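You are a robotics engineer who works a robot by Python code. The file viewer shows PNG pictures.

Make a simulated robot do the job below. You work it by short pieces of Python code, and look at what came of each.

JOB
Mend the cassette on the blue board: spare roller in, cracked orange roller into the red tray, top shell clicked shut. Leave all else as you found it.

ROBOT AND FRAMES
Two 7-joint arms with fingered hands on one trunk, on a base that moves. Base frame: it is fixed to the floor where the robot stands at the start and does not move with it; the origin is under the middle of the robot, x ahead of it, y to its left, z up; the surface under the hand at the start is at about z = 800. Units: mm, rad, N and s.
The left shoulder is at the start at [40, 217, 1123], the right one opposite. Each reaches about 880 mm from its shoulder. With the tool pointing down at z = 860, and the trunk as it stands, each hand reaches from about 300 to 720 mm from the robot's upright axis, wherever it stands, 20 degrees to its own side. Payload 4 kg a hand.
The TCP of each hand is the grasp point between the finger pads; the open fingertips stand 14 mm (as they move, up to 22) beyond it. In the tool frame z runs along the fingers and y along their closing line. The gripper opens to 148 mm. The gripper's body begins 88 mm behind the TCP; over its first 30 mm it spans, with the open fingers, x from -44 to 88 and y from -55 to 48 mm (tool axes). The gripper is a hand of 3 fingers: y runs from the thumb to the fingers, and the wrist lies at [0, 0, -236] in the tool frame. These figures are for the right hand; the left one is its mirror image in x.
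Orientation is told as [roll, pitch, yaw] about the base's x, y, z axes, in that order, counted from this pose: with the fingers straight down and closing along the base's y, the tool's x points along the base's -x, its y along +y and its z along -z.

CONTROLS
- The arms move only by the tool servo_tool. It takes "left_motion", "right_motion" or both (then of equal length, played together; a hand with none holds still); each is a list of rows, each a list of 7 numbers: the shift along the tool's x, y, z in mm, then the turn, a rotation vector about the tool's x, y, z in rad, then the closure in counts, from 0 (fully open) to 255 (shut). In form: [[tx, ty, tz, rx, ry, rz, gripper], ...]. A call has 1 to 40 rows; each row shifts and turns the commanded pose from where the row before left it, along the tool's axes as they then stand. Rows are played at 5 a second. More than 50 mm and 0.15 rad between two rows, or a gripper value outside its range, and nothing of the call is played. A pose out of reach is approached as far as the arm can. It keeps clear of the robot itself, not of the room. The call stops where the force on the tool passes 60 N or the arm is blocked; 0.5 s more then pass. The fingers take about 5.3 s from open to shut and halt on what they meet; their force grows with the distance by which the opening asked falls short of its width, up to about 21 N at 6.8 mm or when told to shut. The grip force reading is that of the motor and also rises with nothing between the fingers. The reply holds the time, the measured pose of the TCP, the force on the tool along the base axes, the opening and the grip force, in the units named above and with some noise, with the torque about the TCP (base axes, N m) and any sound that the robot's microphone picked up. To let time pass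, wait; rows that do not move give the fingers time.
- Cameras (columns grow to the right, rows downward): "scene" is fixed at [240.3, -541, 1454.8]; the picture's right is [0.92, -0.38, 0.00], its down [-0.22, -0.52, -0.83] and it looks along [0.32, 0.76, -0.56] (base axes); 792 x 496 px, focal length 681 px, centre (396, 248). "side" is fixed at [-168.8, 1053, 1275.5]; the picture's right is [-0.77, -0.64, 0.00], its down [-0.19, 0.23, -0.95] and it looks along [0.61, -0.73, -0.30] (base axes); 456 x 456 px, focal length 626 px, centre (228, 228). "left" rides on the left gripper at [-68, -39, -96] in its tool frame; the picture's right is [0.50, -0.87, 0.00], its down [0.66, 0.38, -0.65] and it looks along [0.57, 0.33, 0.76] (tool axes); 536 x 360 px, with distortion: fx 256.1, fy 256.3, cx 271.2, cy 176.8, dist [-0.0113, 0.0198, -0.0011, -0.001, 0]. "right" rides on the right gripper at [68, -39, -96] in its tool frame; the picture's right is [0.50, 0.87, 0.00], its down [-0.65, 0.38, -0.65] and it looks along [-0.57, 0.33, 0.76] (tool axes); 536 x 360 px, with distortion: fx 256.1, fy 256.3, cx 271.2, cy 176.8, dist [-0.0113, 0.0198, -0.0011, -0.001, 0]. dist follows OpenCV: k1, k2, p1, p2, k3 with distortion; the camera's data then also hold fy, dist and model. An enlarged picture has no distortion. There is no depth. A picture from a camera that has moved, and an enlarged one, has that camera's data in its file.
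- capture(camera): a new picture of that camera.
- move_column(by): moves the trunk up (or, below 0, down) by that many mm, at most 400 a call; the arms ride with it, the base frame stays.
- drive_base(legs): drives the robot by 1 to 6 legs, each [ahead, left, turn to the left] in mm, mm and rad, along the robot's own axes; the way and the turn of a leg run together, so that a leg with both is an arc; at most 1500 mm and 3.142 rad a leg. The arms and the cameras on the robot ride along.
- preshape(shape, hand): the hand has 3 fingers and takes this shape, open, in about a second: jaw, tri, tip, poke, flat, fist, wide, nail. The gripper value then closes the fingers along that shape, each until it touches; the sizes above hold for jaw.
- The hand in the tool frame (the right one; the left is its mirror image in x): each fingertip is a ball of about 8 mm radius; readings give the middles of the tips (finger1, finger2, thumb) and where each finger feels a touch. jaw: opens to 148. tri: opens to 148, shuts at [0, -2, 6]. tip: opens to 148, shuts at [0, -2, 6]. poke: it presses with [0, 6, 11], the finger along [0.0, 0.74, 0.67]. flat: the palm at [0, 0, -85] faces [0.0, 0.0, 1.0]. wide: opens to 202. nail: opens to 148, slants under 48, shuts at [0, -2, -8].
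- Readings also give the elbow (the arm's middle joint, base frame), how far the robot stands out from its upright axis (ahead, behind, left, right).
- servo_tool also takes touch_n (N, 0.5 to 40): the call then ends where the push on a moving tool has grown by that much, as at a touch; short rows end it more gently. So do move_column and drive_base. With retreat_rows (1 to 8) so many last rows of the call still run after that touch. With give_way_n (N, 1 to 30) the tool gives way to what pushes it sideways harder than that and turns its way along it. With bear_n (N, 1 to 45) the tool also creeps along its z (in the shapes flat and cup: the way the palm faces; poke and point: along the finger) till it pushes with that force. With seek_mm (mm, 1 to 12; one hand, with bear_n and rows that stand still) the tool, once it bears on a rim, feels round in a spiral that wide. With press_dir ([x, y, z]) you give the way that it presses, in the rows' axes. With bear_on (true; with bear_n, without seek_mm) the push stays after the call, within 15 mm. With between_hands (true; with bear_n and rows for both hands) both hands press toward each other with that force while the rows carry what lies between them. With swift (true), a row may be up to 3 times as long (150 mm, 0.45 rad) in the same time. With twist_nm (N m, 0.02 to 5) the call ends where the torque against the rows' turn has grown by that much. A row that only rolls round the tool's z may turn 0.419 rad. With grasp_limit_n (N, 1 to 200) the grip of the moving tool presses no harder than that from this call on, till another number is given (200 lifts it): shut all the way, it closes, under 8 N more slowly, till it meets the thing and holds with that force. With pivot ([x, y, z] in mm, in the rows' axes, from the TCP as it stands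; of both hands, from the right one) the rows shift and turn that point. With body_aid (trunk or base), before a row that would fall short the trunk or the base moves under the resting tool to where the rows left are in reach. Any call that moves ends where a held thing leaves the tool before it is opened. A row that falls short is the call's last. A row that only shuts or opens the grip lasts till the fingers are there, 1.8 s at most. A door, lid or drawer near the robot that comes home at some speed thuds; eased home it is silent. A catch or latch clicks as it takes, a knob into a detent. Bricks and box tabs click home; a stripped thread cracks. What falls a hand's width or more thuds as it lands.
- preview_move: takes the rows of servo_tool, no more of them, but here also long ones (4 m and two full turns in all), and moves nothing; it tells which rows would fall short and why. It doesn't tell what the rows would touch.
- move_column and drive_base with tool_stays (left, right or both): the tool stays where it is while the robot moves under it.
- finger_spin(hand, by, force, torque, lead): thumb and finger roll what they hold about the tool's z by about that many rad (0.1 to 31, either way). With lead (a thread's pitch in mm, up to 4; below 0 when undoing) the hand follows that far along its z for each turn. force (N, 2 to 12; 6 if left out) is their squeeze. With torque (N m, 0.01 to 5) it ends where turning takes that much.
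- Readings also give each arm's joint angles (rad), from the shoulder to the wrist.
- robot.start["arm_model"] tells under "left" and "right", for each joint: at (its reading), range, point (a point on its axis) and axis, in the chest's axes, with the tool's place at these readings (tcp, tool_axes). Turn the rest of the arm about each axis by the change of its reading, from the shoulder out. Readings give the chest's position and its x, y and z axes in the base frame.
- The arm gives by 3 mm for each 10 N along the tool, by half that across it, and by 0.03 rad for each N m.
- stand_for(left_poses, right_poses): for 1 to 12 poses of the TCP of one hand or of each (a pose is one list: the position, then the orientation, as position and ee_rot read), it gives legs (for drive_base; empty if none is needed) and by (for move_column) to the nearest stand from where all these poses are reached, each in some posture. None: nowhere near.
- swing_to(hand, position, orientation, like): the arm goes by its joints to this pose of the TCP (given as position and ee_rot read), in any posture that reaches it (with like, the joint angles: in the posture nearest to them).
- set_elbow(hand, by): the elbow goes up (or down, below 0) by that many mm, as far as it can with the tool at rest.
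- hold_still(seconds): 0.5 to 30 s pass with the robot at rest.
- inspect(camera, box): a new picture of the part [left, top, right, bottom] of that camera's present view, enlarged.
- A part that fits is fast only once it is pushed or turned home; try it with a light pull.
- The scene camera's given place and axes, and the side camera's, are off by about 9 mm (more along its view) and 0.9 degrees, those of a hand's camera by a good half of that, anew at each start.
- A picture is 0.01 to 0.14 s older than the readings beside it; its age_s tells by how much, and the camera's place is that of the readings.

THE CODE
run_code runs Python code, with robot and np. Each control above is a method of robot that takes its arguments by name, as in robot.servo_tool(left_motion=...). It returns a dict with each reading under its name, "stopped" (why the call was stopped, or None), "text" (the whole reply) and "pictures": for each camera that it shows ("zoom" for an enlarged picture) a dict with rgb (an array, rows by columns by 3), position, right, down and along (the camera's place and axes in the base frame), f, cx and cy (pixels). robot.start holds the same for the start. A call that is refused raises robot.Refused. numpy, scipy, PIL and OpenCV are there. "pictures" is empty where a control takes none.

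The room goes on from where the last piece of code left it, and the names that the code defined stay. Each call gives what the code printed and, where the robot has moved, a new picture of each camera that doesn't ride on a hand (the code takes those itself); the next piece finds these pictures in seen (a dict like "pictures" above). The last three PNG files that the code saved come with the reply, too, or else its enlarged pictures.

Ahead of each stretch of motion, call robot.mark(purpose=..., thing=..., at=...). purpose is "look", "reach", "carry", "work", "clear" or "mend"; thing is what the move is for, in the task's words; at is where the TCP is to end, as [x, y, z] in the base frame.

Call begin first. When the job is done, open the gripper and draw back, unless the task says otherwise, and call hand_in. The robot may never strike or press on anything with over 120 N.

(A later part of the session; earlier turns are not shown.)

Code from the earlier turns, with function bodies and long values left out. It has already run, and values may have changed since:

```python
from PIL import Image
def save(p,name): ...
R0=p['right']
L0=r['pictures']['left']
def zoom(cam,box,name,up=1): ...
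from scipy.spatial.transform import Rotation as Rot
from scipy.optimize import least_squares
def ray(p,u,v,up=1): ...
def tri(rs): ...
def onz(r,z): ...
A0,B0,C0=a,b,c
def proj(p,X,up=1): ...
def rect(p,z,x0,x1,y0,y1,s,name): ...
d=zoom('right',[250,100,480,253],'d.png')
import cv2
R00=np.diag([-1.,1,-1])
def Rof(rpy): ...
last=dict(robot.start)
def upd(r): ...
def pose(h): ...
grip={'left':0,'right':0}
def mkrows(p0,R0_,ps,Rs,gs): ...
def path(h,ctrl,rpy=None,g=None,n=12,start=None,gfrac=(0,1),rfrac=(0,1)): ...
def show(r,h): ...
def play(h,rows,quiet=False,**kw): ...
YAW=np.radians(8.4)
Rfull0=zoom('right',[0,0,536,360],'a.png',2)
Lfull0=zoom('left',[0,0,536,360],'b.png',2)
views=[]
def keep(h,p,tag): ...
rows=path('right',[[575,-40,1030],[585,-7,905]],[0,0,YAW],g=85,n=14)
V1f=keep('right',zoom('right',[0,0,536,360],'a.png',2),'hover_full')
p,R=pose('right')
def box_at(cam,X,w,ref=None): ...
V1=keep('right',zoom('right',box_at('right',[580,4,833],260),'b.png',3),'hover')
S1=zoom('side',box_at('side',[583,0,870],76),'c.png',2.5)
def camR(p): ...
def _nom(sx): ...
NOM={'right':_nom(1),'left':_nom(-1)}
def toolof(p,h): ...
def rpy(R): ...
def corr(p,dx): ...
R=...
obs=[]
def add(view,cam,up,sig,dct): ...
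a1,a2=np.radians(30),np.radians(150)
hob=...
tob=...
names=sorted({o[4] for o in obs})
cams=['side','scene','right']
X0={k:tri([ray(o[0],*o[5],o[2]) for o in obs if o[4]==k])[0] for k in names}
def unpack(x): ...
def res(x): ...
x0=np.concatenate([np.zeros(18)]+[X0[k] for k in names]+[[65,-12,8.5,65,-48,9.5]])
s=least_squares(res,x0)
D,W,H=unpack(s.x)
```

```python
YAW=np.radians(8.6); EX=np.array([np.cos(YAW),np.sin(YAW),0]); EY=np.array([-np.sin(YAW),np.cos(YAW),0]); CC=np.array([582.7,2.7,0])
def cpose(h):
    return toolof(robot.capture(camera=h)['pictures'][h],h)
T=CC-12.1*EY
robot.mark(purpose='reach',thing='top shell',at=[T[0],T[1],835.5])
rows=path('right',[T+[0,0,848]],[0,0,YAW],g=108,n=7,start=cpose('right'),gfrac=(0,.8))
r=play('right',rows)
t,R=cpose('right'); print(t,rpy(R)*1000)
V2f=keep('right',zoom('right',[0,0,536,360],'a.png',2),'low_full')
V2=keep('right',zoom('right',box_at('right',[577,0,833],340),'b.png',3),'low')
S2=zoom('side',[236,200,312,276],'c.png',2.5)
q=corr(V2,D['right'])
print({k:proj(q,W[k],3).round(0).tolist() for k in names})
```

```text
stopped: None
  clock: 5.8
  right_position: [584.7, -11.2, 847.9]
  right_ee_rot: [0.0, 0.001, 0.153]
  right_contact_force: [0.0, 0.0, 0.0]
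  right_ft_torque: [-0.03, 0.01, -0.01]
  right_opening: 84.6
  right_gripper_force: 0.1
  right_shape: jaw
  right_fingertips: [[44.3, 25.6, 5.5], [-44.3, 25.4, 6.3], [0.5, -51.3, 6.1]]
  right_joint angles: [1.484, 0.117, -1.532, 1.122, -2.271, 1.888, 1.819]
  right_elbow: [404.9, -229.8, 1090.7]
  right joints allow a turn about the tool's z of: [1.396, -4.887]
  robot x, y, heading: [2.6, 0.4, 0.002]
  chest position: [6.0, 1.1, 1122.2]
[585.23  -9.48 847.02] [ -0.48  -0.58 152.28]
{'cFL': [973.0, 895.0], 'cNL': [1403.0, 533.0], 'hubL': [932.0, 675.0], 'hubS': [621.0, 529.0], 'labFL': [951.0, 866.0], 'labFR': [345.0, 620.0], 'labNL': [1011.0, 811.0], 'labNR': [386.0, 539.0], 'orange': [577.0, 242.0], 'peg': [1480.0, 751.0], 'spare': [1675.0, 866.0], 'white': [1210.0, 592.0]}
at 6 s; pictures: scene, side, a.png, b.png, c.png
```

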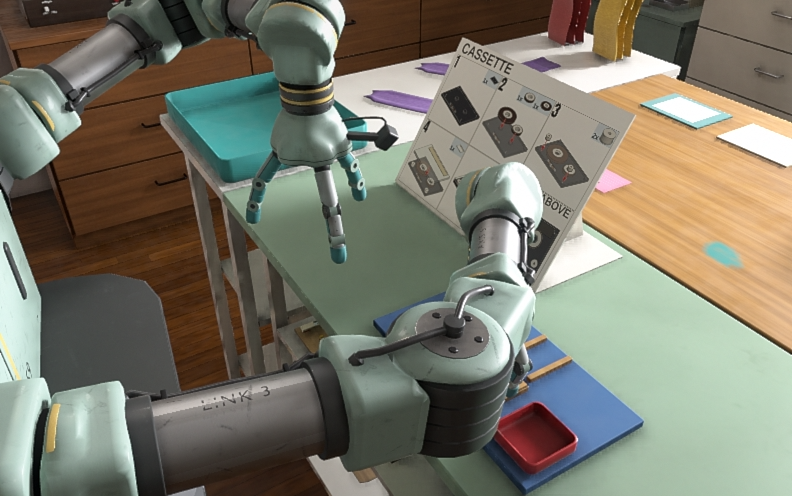

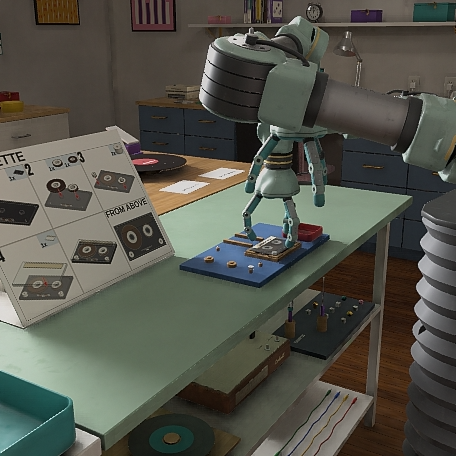

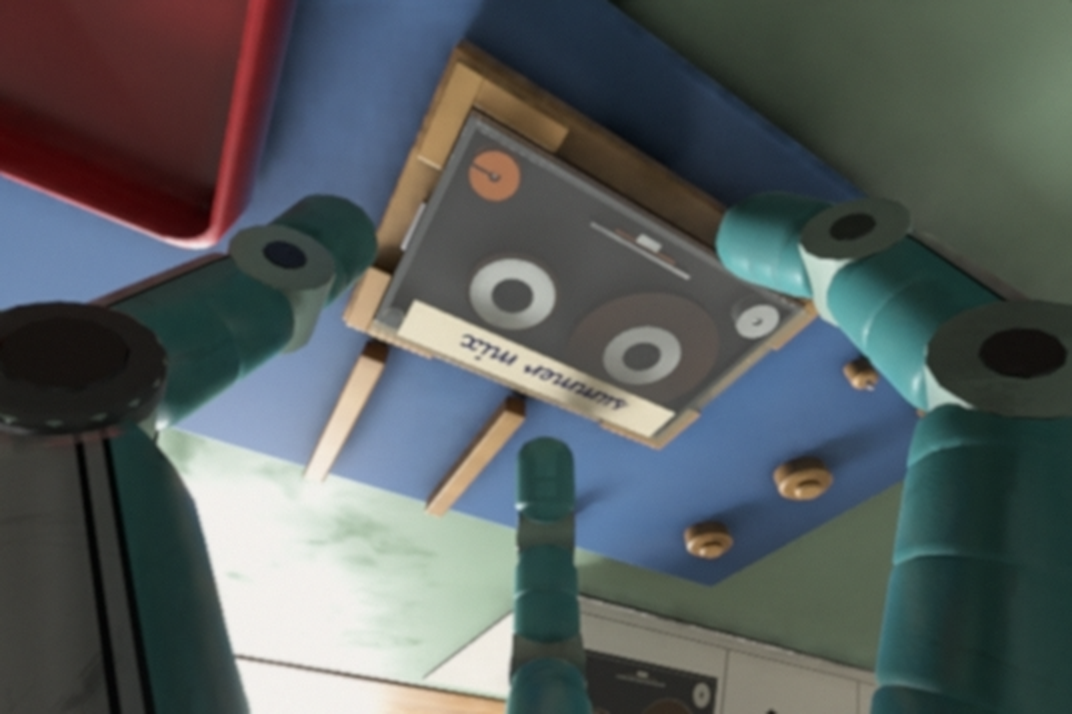

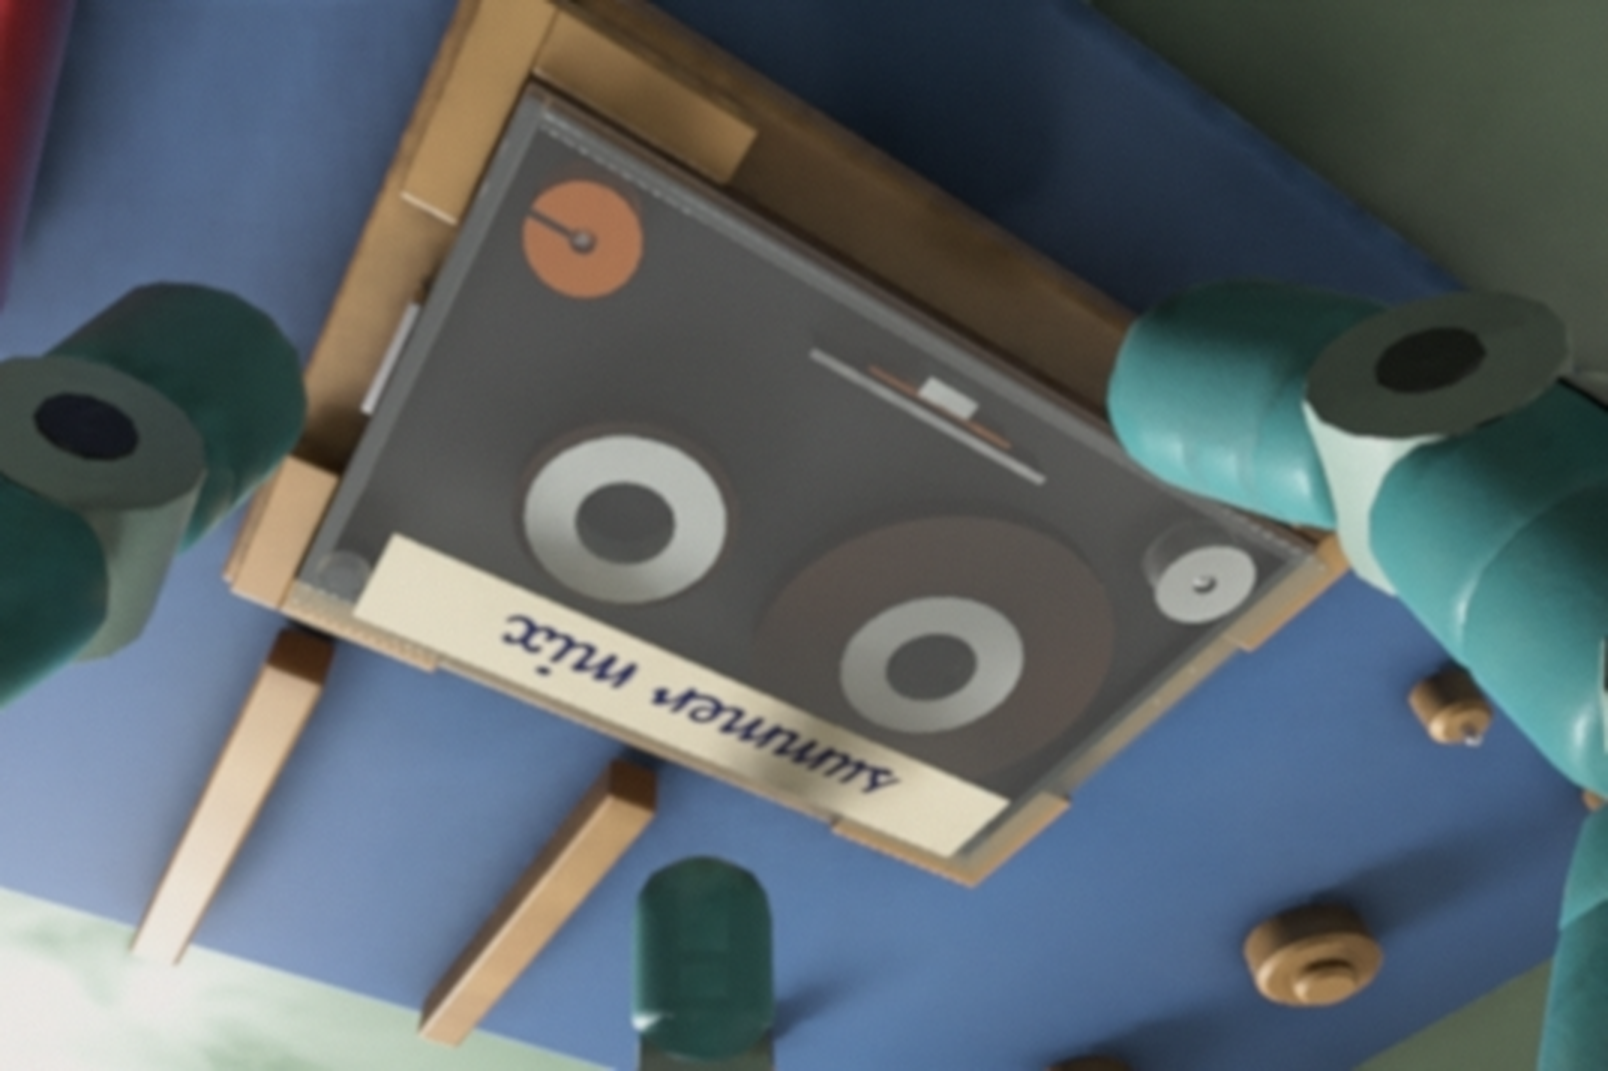

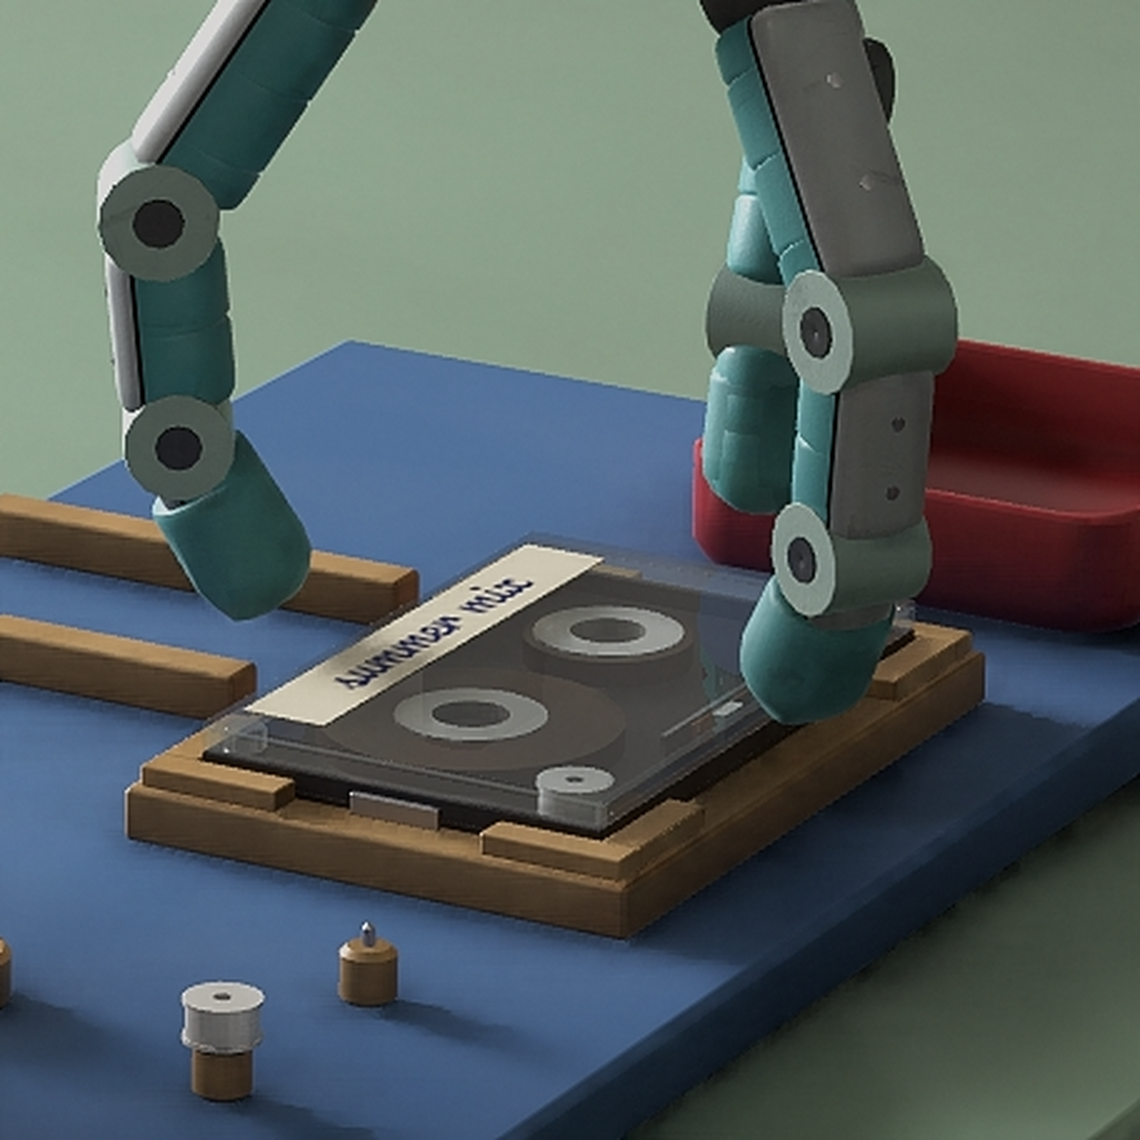

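```python
add(V2,'right',3,1.5,dict(orange=(583,239),white=(1205,584),hubS=(625,522),hubL=(931,666),labNR=(394,532),labFR=(353,612),labFL=(950,857),labNL=(1010,802),cFL=(972,886),peg=(1474,742)))
hob+=[(V2,'right',3,2,V2,'d85',a1,-1,(1430,360)),(S2,'side',2.5,1.5,V2,'d85',a1,1,(800,560)),(S2,'side',2.5,1.5,V2,'d85',a2,-1,(179,447)),
(V2f,'right',2,3,V2,'m85',a1,-1,(1021,353)),(S2,'side',2.5,1.5,V2,'m85',a1,1,(816,332)),(S2,'side',2.5,1.5,V2,'m85',a2,-1,(158,223))]
tob+=[(S2,'side',2.5,6,V2,[-44,25.4,6],(247,560)),(S2,'side',2.5,6,V2,[44,25.4,6],(808,663)),(V2,'right',3,8,V2,[-44,25.4,6],(704,920)),(V2,'right',3,12,V2,[44,25.4,6],(1220,385)),(V2,'right',3,12,V2,[0,-50.8,6],(192,388))]
stands={'r0':C0,'r1':V1,'r2':V2}
def standof(v):
    for k,s_ in stands.items():
        if np.allclose(s_['position'],v['position'],atol=0.05): return k
def shift(p,h,e):
    t,R=toolof(p,h); Q=Rot.from_rotvec(e[3:]*1e-3).as_matrix(); q=dict(p)
    q['position']=t+e[:3]+Q@(p['position']-t)
    for k in('right','down','along'): q[k]=Q@p[k]
    return q
def BA(cams,verbose=True):
    global D,W,H,E,names
    names=sorted({o[4] for o in obs}); hk=sorted({o[5] for o in hob}); sk=list(stands)
    def unpack(x):
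        D={c:x[6*i:6*i+6]*[1,1,1,1e-3,1e-3,1e-3] for i,c in enumerate(cams)}; n=6*len(cams)
        W={k:x[n+3*i:n+3*i+3] for i,k in enumerate(names)}; n+=3*len(names)
        H={k:x[n+3*i:n+3*i+3] for i,k in enumerate(hk)}; n+=3*len(hk)
        return D,W,H,{k:x[n+6*i:n+6*i+6] for i,k in enumerate(sk)}
    so={}
    for o in obs: so[id(o[0])]=standof(o[0])
    for o in hob+tob: so[id(o[0])]=standof(o[0]); so[id(o[4])]=standof(o[4])
    hd=lambda k:'right' if k[0]=='r' else 'left'
    def res(x):
        D,W,H,E=unpack(x); r=[]; cache={}
        def cv(v,cam):
            if id(v) not in cache: cache[id(v)]=corr(shift(v,cam,E[so[id(v)]]) if cam in NOM else v,D[cam])
            return cache[id(v)]
        TP={k:toolof(shift(stands[k],hd(k),E[k]),hd(k)) for k in sk}
        for v,cam,up,sig,k,uv in obs: r+=list((proj(cv(v,cam),W[k],up)-uv)/sig)
        for v,cam,up,sig,tv,k,an,sd,uv in hob:
            t,R=TP[so[id(tv)]]; rho,hh,w=H[k]
            P=np.array([rho*np.cos(an)-sd*w*np.sin(an),rho*np.sin(an)+sd*w*np.cos(an),hh])
            r+=list((proj(cv(v,cam),t+R@P,up)-uv)/sig)
        for v,cam,up,sig,tv,P,uv in tob:
            t,R=TP[so[id(tv)]]; r+=list((proj(cv(v,cam),t+R@np.array(P),up)-uv)/sig)
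        for c in cams: r+=list(D[c]/([9,9,12,.012,.012,.012] if c not in NOM else [4,4,6,.007,.007,.007]))
        for k in hk: r.append((H[k][2]-(8.3 if k[0]=='d' else 9.2))/.5)
        for k in sk: r+=list(E[k]/[.8,.8,.8,2,2,2])
        return np.array(r)
    x0=np.concatenate([D.get(c,np.zeros(6))*[1,1,1,1e3,1e3,1e3] for c in cams]+[W[k] if k in W else tri([ray(o[0],*o[5],o[2]) for o in obs if o[4]==k])[0] for k in names]+[H.get(k,[55,-14 if k[0]=='d' else -48,8.5]) for k in hk]+[np.zeros(6*len(sk))])
    s=least_squares(res,x0); D,W,H,E=unpack(s.x)
    if verbose:
        print('rms',np.sqrt(np.mean(s.fun**2)),'worst',[(int(i),round(float(s.fun[i]),1)) for i in np.argsort(-abs(s.fun))[:5]],len(obs)*2,len(hob)*2,len(tob)*2)
        for c in cams: print(c,D[c]*[1,1,1,1e3,1e3,1e3])
        for k in names: print(k,W[k])
        print(H)
        for k in sk:
            t,R=toolof(shift(stands[k],hd(k),E[k]),hd(k)); print(k,E[k],t,rpy(R)*1e3)
BA(['side','scene','right'])
for u,v in(('labFR','labFL'),('labNR','labNL'),('orange','white'),('hubS','hubL')):
    e=W[v]-W[u]; print(u,np.linalg.norm(e),np.degrees(np.arctan2(-e[0],e[1])),(W[u]+W[v])/2)
def rectc(p,z,x0,x1,y0,y1,s):
    xs=np.arange(x1,x0,-1/s); ys=np.arange(y1,y0,-1/s); gx,gy=np.meshgrid(xs,ys,indexing='ij')
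    G=CC+gx[...,None]*EX+gy[...,None]*EY+[0,0,z]
    uv=proj(p,G).astype(np.float32)
    return cv2.remap(np.asarray(p['rgb']).astype(np.uint8),uv[...,0],uv[...,1],cv2.INTER_CUBIC)
q=corr(shift(V2,'right',E['r2']),D['right'])
im=rectc(q,np.mean([W[k][2] for k in names if k[:3]=='lab']),-45,45,-65,65,12).copy()
cv2.rectangle(im,(int((65-50)*12),int((45-32)*12)),(int(115*12),int(77*12)),(255,0,0),1)
Image.fromarray(im).save('a.png')
```

```text
rms 0.46965140617013146 worst [(130, 2.1), (116, 1.8), (124, 1.7), (178, 1.6), (144, 1.4)] 94 22 26
side [ 4.79 -1.52 17.21 -3.12 -3.14  2.61]
scene [-0.06  4.33 -5.41 -5.56  4.02  2.96]
right [-2.02 -3.59  6.73 -1.73  3.16 -0.7 ]
cFL [612.16  63.01 824.54]
cNL [537.57  51.32 825.21]
hubL [583.79  23.85 827.85]
hubS [590.1  -17.73 827.84]
labFL [605.07  49.21 830.62]
labFR [617.71 -35.49 830.73]
labNL [592.36  47.04 830.66]
labNR [604.91 -37.49 830.95]
orange [566.88 -39.95 828.74]
peg [549.91  92.35 824.37]
spare [543.85 131.95 827.26]
white [555.14  38.32 828.72]
{'d100': array([ 66.29, -14.26,   8.27]), 'd85': array([ 61.43, -12.87,   8.26]), 'm100': array([ 66.63, -48.21,   9.19]), 'm85': array([ 64.52, -46.43,   8.89])}
r0 [-0.41  0.71 -0.57 -0.24  0.73  0.02] [ 495.   -248.8  1044.24] [0.46 2.55 0.3 ]
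r1 [ 0.19  0.   -0.67 -0.34 -0.03  0.3 ] [584.23  -7.19 907.26] [  1.01  -1.21 142.88]
r2 [ 0.22 -0.6   1.27  0.3   0.1   0.5 ] [585.45 -10.07 848.29] [ -0.17  -0.53 152.78]
labFR 85.64538219929578 8.491856394888767 [611.39   6.86 830.68]
labNR 85.44740231339043 8.444259163088772 [598.63   4.77 830.8 ]
orange 79.15031850350876 8.535297472415767 [561.01  -0.82 828.73]
hubS 42.0645431660835 8.629987772073685 [586.95   3.06 827.84]
at 6 s; pictures: a.png
```

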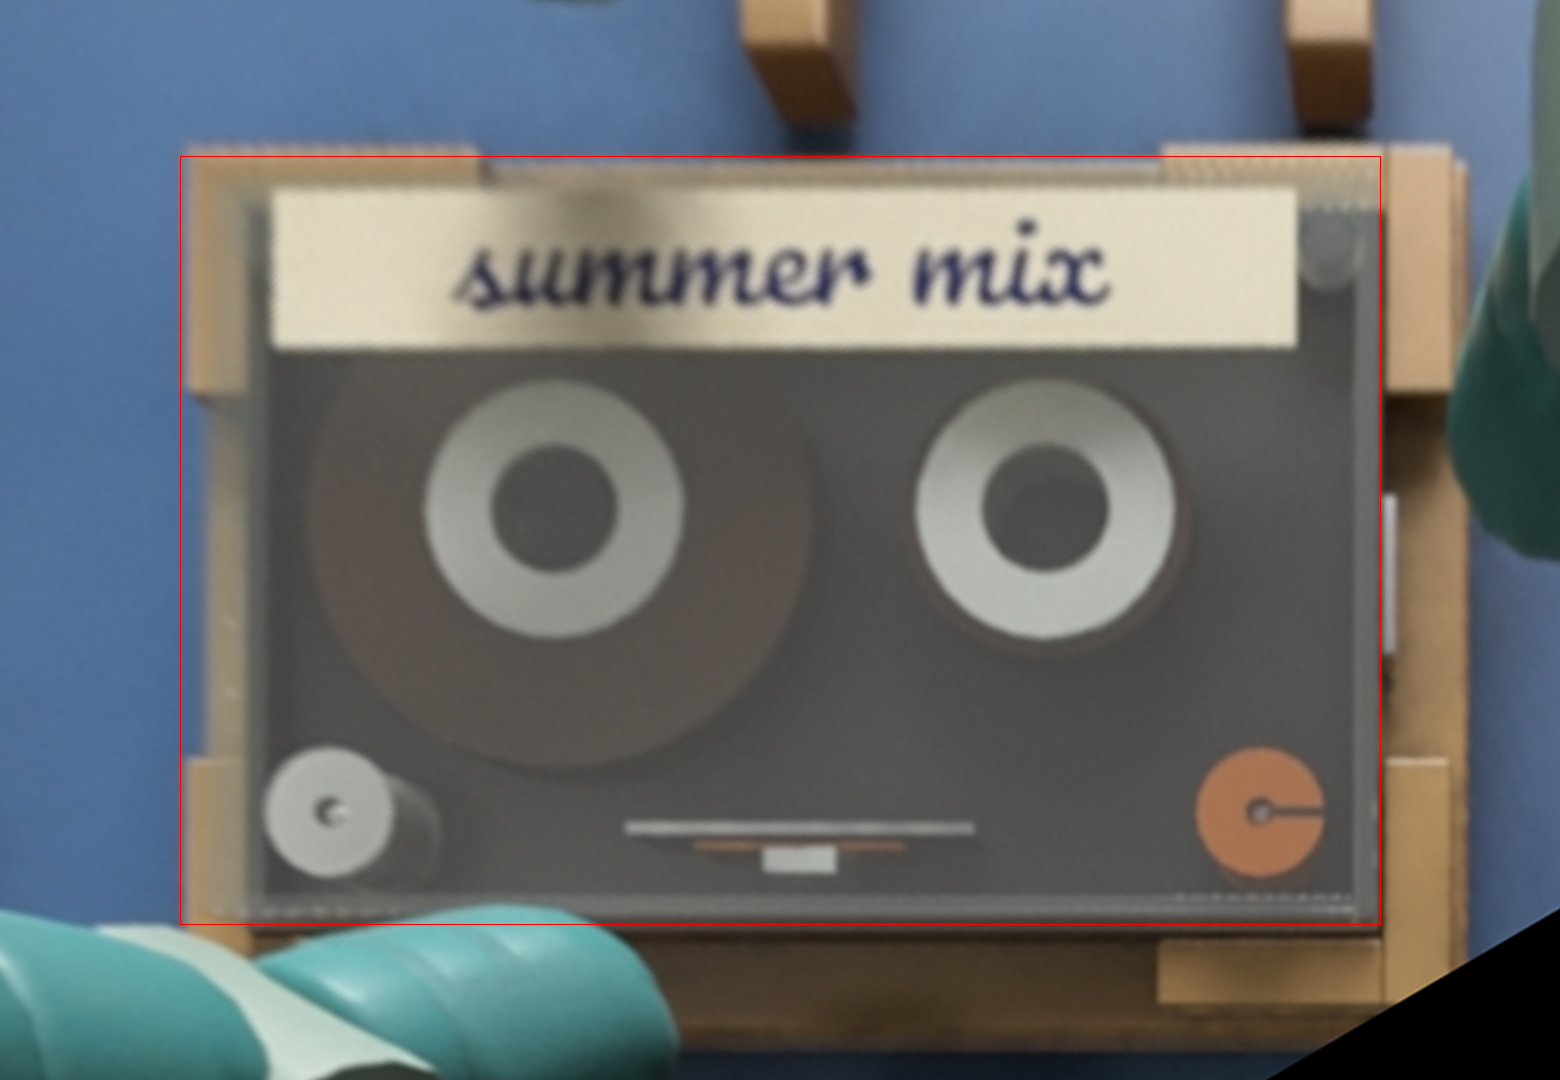

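```python
YAW=np.radians(8.53); EX=np.array([np.cos(YAW),np.sin(YAW),0]); EY=np.array([-np.sin(YAW),np.cos(YAW),0]); CC=np.array([582.8,2.42,0])
T=CC-12.1*EY
st=toolof(shift(V2,'right',E['r2']),'right')
rows=path('right',[T+[0,0,843],T+[0,0,835.2]],[0,0,YAW],n=6,start=st)
r=play('right',rows,touch_n=4)
S3=zoom('side',[236,200,312,276],'a.png',2.5)
if r['stopped'] is None:
    r=play('right',[[0,0,0,0,0,0,g] for g in (120,132,145,145)],grasp_limit_n=14)
    V3=keep('right',zoom('right',[100,20,440,248],'b.png',3),'lidgrip')
    S4=zoom('side',[236,200,312,276],'c.png',2.5)
```

```text
stopped: None
  clock: 7.7
  right_position: [583.8, -9.2, 833.9]
  right_ee_rot: [0.0, 0.001, 0.153]
  right_contact_force: [0.0, -0.8, 0.6]
  right_ft_torque: [0.0, -0.03, -0.02]
  right_opening: 84.6
  right_gripper_force: 0.1
  right_shape: jaw
  right_fingertips: [[44.3, 25.6, 5.5], [-44.3, 25.4, 6.3], [0.5, -51.3, 6.1]]
  right_joint angles: [1.461, 0.115, -1.534, 1.122, -2.279, 1.869, 1.831]
  right_elbow: [404.1, -229.6, 1086.0]
  right joints allow a turn about the tool's z of: [1.396, -4.887]
  robot x, y, heading: [2.6, 0.4, 0.002]
  chest position: [6.0, 1.1, 1122.2]
stopped: None
  clock: 9.4
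  right_position: [583.5, -8.2, 835.5]
  right_ee_rot: [-0.007, -0.002, 0.154]
  right_contact_force: [1.4, 2.6, 2.3]
  right_mean force: [0.17, 1.58, 0.61]
  right_ft_torque: [-0.31, 0.02, 0.02]
  right_opening: 71.1
  right_gripper_force: 13.7
  right_shape: jaw
  right_fingertips: [[41.3, 21.9, 6.2], [-42.3, 23.2, 6.1], [0.4, -36.6, 3.4]]
  right_touch: [[37.9, 26.5, 13.5], [-40.5, 27.1, 14.8], [0.0, -35.1, 8.2]]
  right_joint angles: [1.464, 0.112, -1.538, 1.119, -2.281, 1.873, 1.829]
  right_elbow: [402.6, -226.4, 1085.3]
  right joints allow a turn about the tool's z of: [1.396, -4.887]
  robot x, y, heading: [2.6, 0.4, 0.002]
  chest position: [4.6, 1.5, 1122.6]
  heard: pop
at 10 s; pictures: scene, side, a.png, b.png, c.png
```

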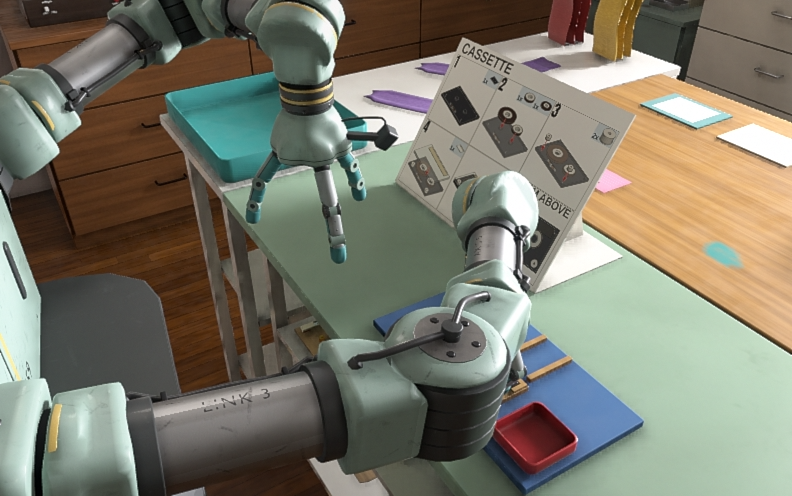

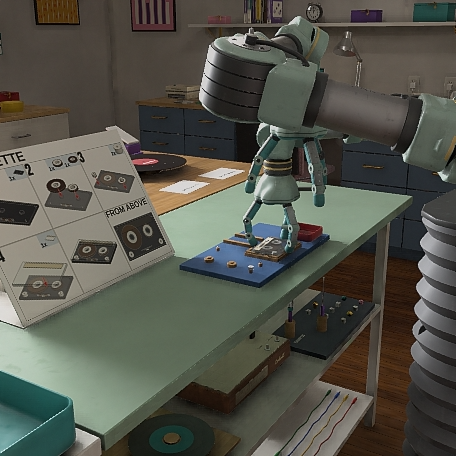

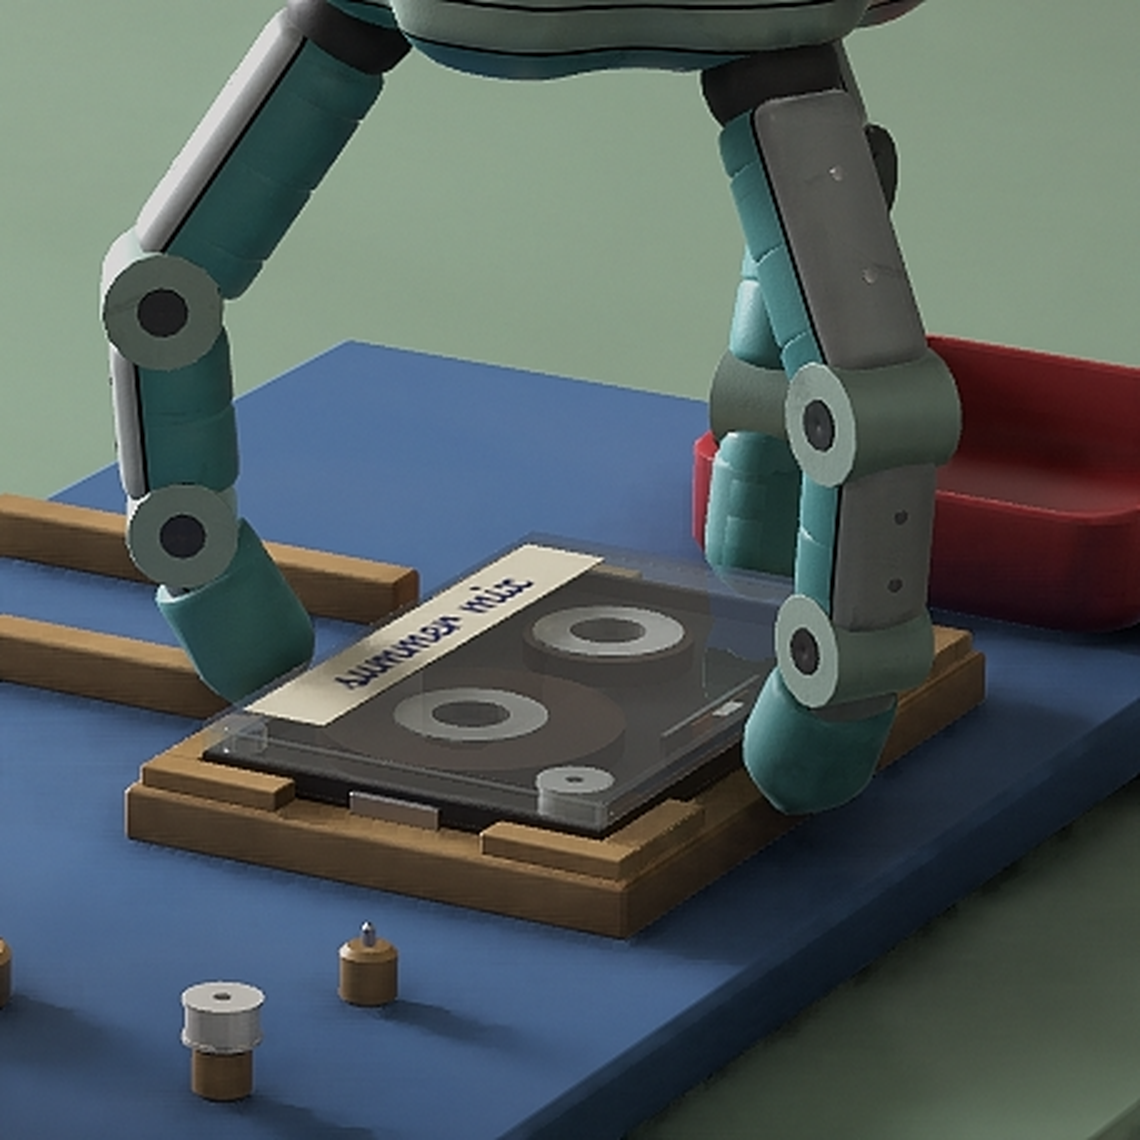

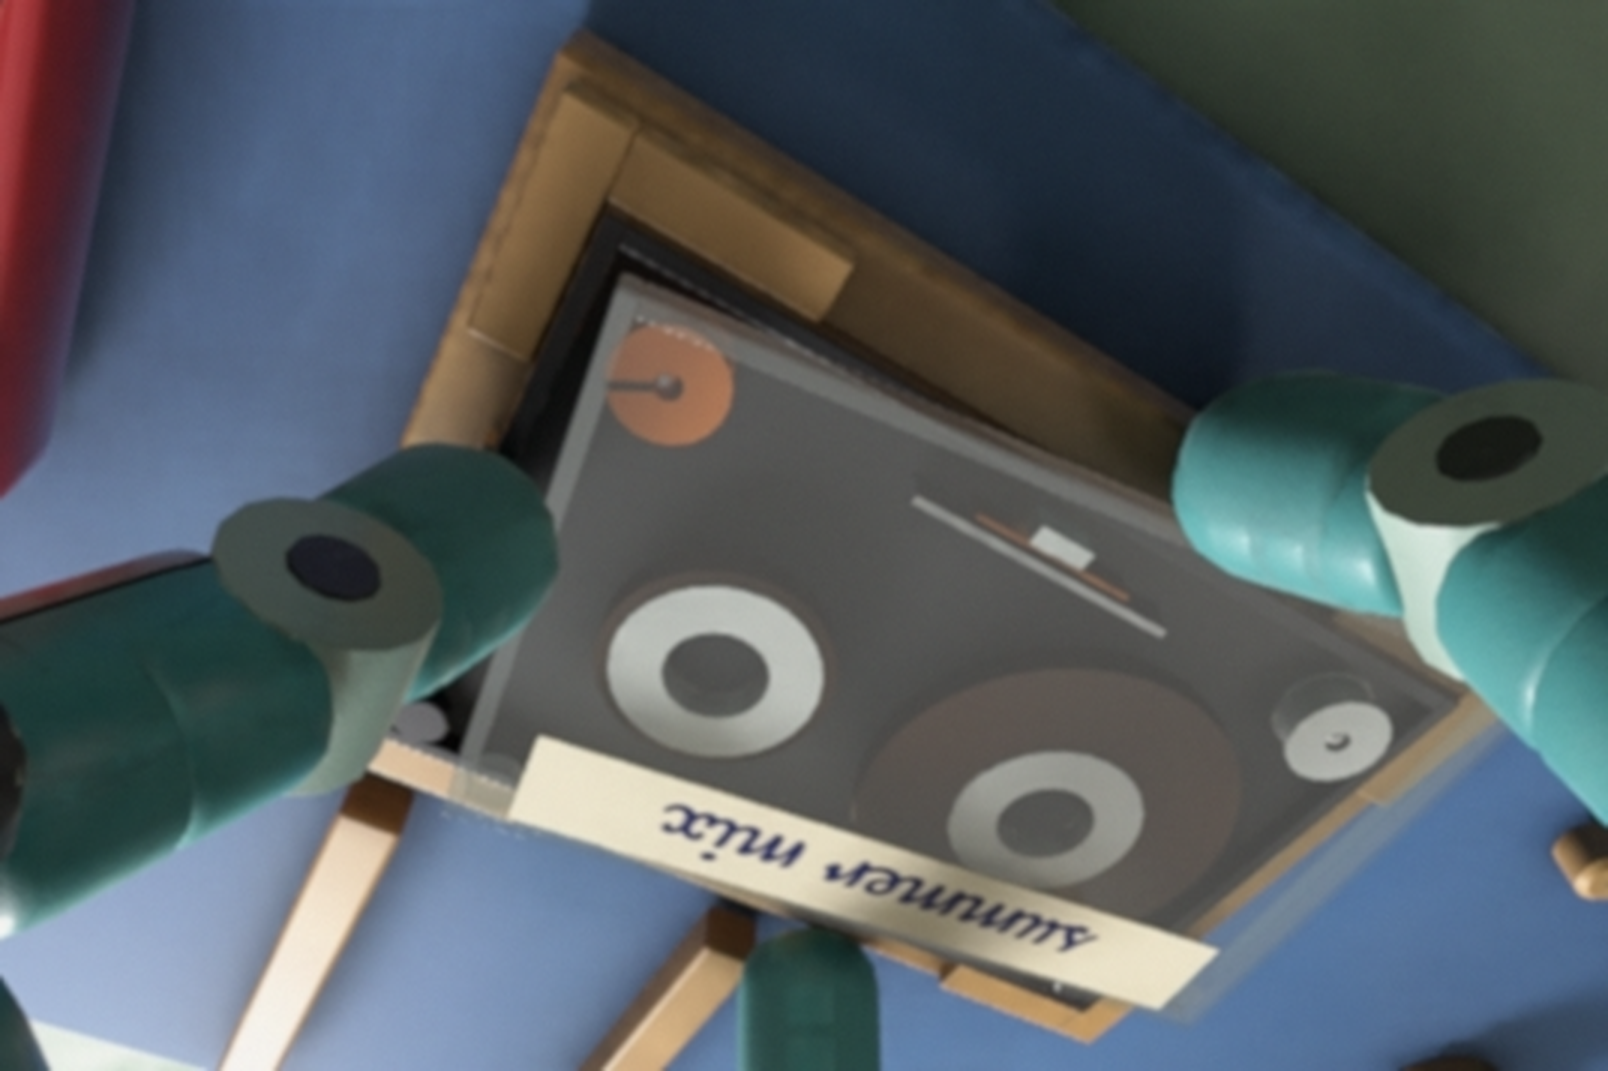

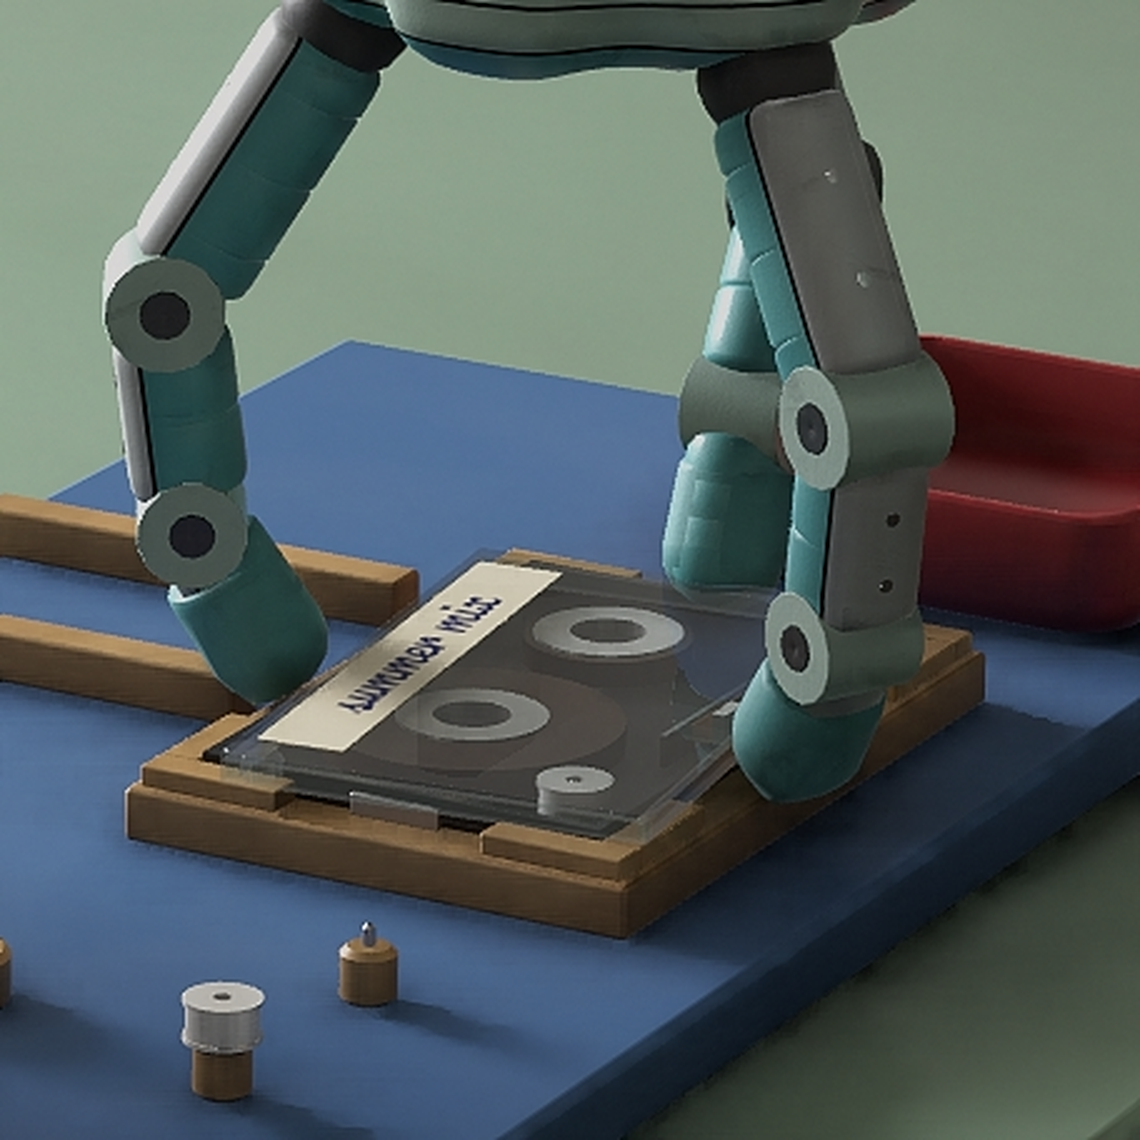

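```python
W0={k:v.copy() for k,v in W.items()}
def locate(v,h,up,pts,sig=1.5):
    f=lambda e:np.concatenate([(proj(corr(shift(v,h,e),D[h]),W[k],up)-uv)/sig for k,uv in pts.items()]+[e/[1,1,1,2,2,2]])
    s=least_squares(f,np.zeros(6)); q=shift(v,h,s.x); t,R=toolof(q,h)
    print('locate',s.x,'rms',np.sqrt(np.mean(s.fun**2)).round(2),'tcp',t,rpy(R)*1e3)
    return corr(q,D[h]),t,R
LC=CC+[0,0,830.7]
def lidpose(vs,pr=1e3):
    def f(x):
        Q=Rot.from_rotvec(x[3:]*1e-3).as_matrix()
        return np.concatenate([(proj(q,LC+x[:3]+Q@(W0[k]-LC),up)-uv)/1.5 for q,up,pts in vs for k,uv in pts.items()]+[x[3:5]/pr])
    s=least_squares(f,np.zeros(6)); print('lid shift (x\',y\',z)',np.array([s.x[:3]@EX,s.x[:3]@EY,s.x[2]]),'rot mrad',np.array([s.x[3:]@EX,s.x[3:]@EY,s.x[5]]),'rms',np.sqrt(np.mean(s.fun**2)).round(2)); return s.x
q3,t3,R3=locate(V3,'right',3,dict(hubS=(715,673),white=(1337,741),orange=(669,385),cFL=(1087,1042)))
xl=lidpose([(q3,3,dict(labNR=(537,733),labFR=(506,815),labFL=(1160,1010),labNL=(1220,953))),(corr(S4,D['side']),2.5,dict(labNR=(562,573),labFR=(481,561),labFL=(258,738),labNL=(346,753)))])
im=rectc(q3,830.7,-50,50,-65,70,11); Image.fromarray(im).save('a.png')
```

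```text
locate [-0.26 -1.26  1.63  0.06  0.13  1.38] rms 1.01 tcp [583.53  -8.84 836.89] [ -7.16  -0.44 154.31]
lid shift (x',y',z) [-2.34  6.17 -0.37] rot mrad [  7.   -14.06 120.96] rms 1.09
at 10 s; pictures: a.png
```

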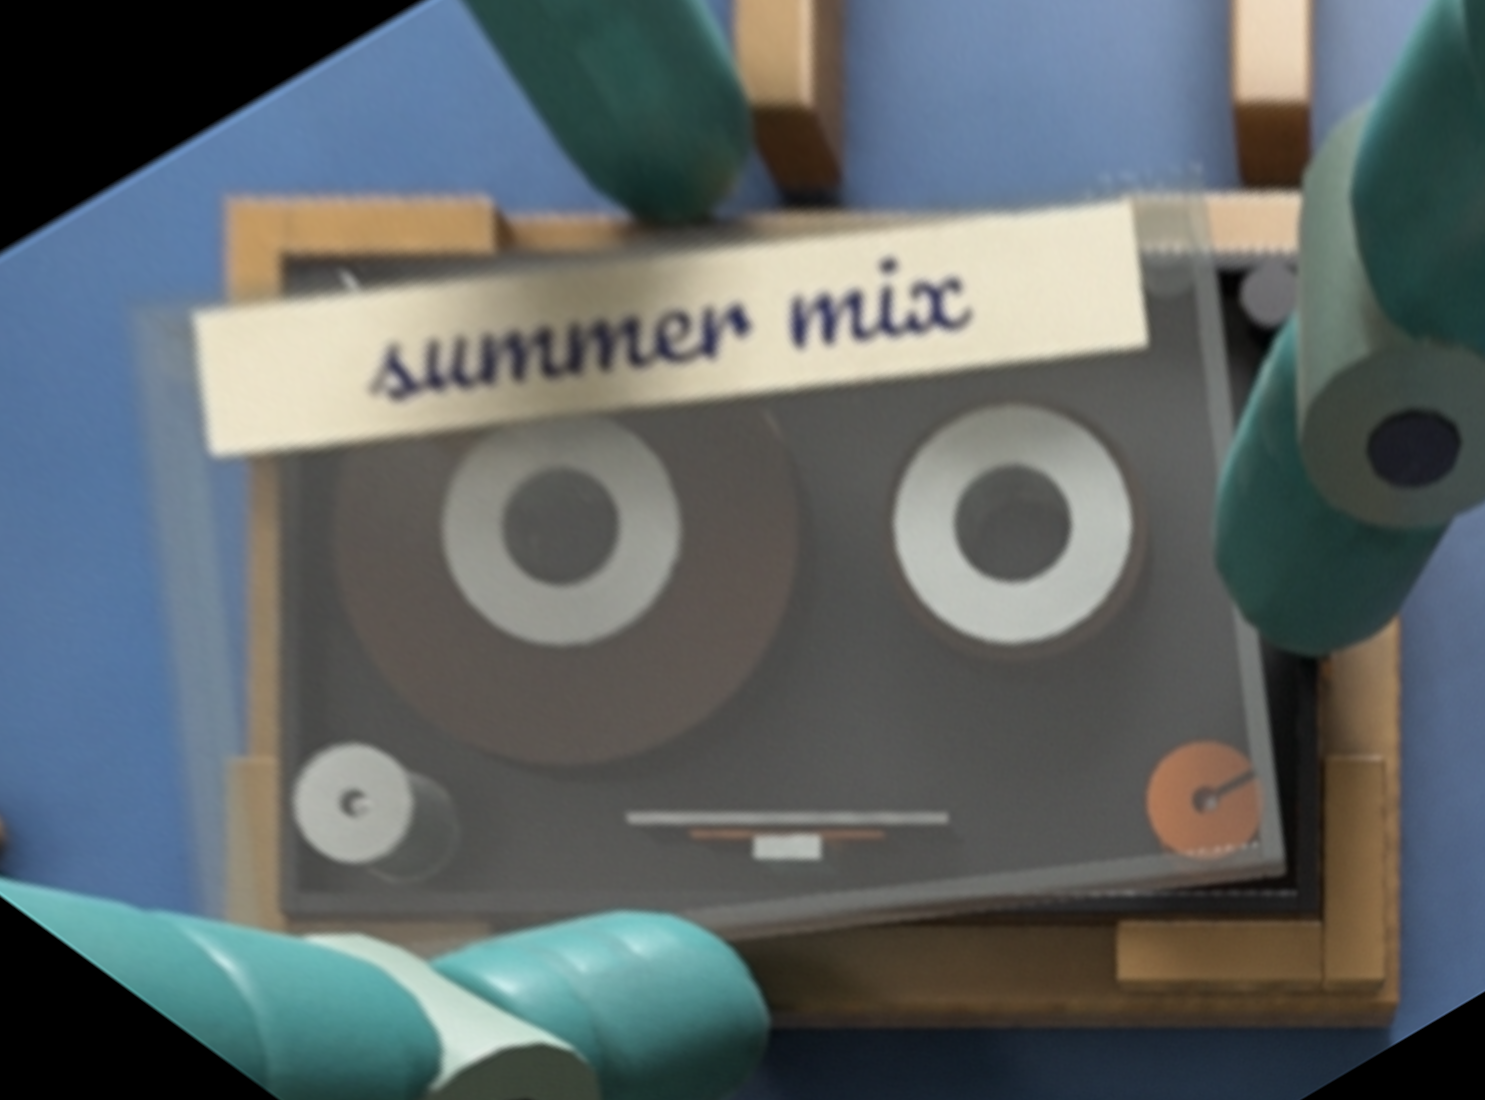

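```python
add(V1,'right',3,2,dict(n1=(730,67),n2=(400,136),n3=(287,412),n4=(835,853),n5=(1077,820),sh1=(787,293),sh2=(1021,432)))
add(V2,'right',3,2,dict(n1=(757,130),n2=(404,195),n3=(287,455),n4=(833,828),n5=(1071,802),sh1=(811,352),sh2=(1045,481)))
add(C0,'right',2.5,2.5,dict(n1=(655,207),n2=(322,291),n3=(148,505),n4=(682,830),n5=(977,768),sh1=(698,370),sh2=(933,447)))
add(A0,'side',2.5,2,dict(n1=(897,533),n5=(274,643),sh1=(758,526),sh2=(663,586)))
stands['r3']=V3
add(V3,'right',3,2,dict(n1=(855,263),n2=(470,330),n4=(942,985),sh1=(913,499),sh2=(1166,634),white=(1337,741),cFL=(1087,1042)))
BA(['side','scene','right'])
def cas(X): return np.array([(X-CC)@EX,(X-CC)@EY,X[2]])
print({k:cas(W[k]).round(1).tolist() for k in names})
qa=corr(A0,D['side'])
def zat(q,up,xy,uv):
    X=CC+xy[0]*EX+xy[1]*EY; zs=np.arange(805,845,.02); P=proj(q,X+zs[:,None]*[0,0,1],up); i=np.argmin(abs(P[:,1]-uv[1])); return round(zs[i],2),round(P[i,0]-uv[0],1)
print('lidtop',zat(qa,2.5,(-32,-50),(914,452)),zat(qa,2.5,(32,-50),(528,381)),zat(qa,2.5,(32,50),(203,570)))
print('seam',zat(qa,2.5,(-32,-50),(914,480)),zat(qa,2.5,(-32,50),(604,681)),zat(qa,2.5,(32,50),(203,601)))
print('base',zat(qa,2.5,(-39.5,57.5),(626,737)),zat(qa,2.5,(-39.5,57.5),(626,788)))
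im=Image.fromarray(np.asarray(A0['rgb']).astype(np.uint8)).crop((40,210,300,330)).resize((1560,720),Image.LANCZOS); im.save('a.png')
```

```text
rms 0.4625785965290793 worst [(194, 2.2), (188, 1.8), (180, 1.8), (208, 1.5), (192, -1.4)] 158 22 26
side [ 5.56 -1.48 17.66 -3.35 -3.88  2.71]
scene [-0.05  4.51 -6.29 -5.29  3.83  2.96]
right [-2.14 -3.61  6.54 -1.94  3.44 -1.08]
cFL [612.25  63.26 824.23]
cNL [537.59  51.59 824.91]
hubL [583.87  24.12 827.51]
hubS [590.22 -17.51 827.45]
labFL [605.14  49.49 830.31]
labFR [617.89 -35.29 830.33]
labNL [592.43  47.31 830.35]
labNR [605.07 -37.29 830.54]
n1 [550.34 -32.67 824.51]
n2 [575.43 -54.47 824.43]
n3 [607.76 -50.02 824.08]
n4 [615.87  38.51 823.98]
n5 [591.16  60.28 824.12]
orange [566.97 -39.76 828.34]
peg [549.92  92.64 824.11]
sh1 [562.42 -15.43 827.44]
sh2 [557.76  14.26 827.46]
spare [543.81 132.25 827.03]
white [555.18  38.58 828.38]
{'d100': array([ 66.32, -14.21,   8.31]), 'd85': array([ 61.46, -12.88,   8.32]), 'm100': array([ 66.71, -48.19,   9.23]), 'm85': array([ 64.56, -46.43,   8.94])}
r0 [-0.48  0.63 -0.73 -0.13  0.7  -0.24] [ 494.93 -248.88 1044.07] [0.57 2.52 0.03]
r1 [ 0.19  0.34 -0.9  -0.88 -0.29  0.25] [584.23  -6.85 907.04] [  0.44  -1.39 142.84]
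r2 [ 0.22 -0.33  0.94  0.53  0.32 -0.08] [585.45  -9.81 847.97] [  0.09  -0.35 152.2 ]
r3 [ 0.07 -0.51  0.71 -0.02  0.27  0.87] [583.86  -8.08 835.97] [ -7.22  -0.29 153.8 ]
{'cFL': [38.1, 55.8, 824.2], 'cNL': [-37.4, 55.3, 824.9], 'hubL': [4.3, 21.3, 827.5], 'hubS': [4.4, -20.8, 827.4], 'labFL': [29.1, 43.2, 830.3], 'labFR': [29.1, -42.5, 830.3], 'labNL': [16.2, 43.0, 830.3], 'labNR': [16.1, -42.6, 830.5], 'n1': [-37.3, -29.9, 824.5], 'n2': [-15.7, -55.2, 824.4], 'n3': [16.9, -55.6, 824.1], 'n4': [38.1, 30.8, 824.0], 'n5': [16.9, 56.0, 824.1], 'orange': [-21.9, -39.4, 828.3], 'peg': [-19.1, 94.1, 824.1], 'sh1': [-22.8, -14.6, 827.4], 'sh2': [-23.0, 15.4, 827.5], 'spare': [-19.3, 134.2, 827.0], 'white': [-22.0, 39.9, 828.4]}
lidtop (np.float64(829.84), np.float64(9.1)) (np.float64(829.8), np.float64(5.6)) (np.float64(830.3), np.float64(-2.2))
seam (np.float64(825.52), np.float64(8.2)) (np.float64(825.84), np.float64(1.9)) (np.float64(825.68), np.float64(-2.4))
base (np.float64(821.5), np.float64(2.9)) (np.float64(814.08), np.float64(1.8))
at 10 s; pictures: a.png
```

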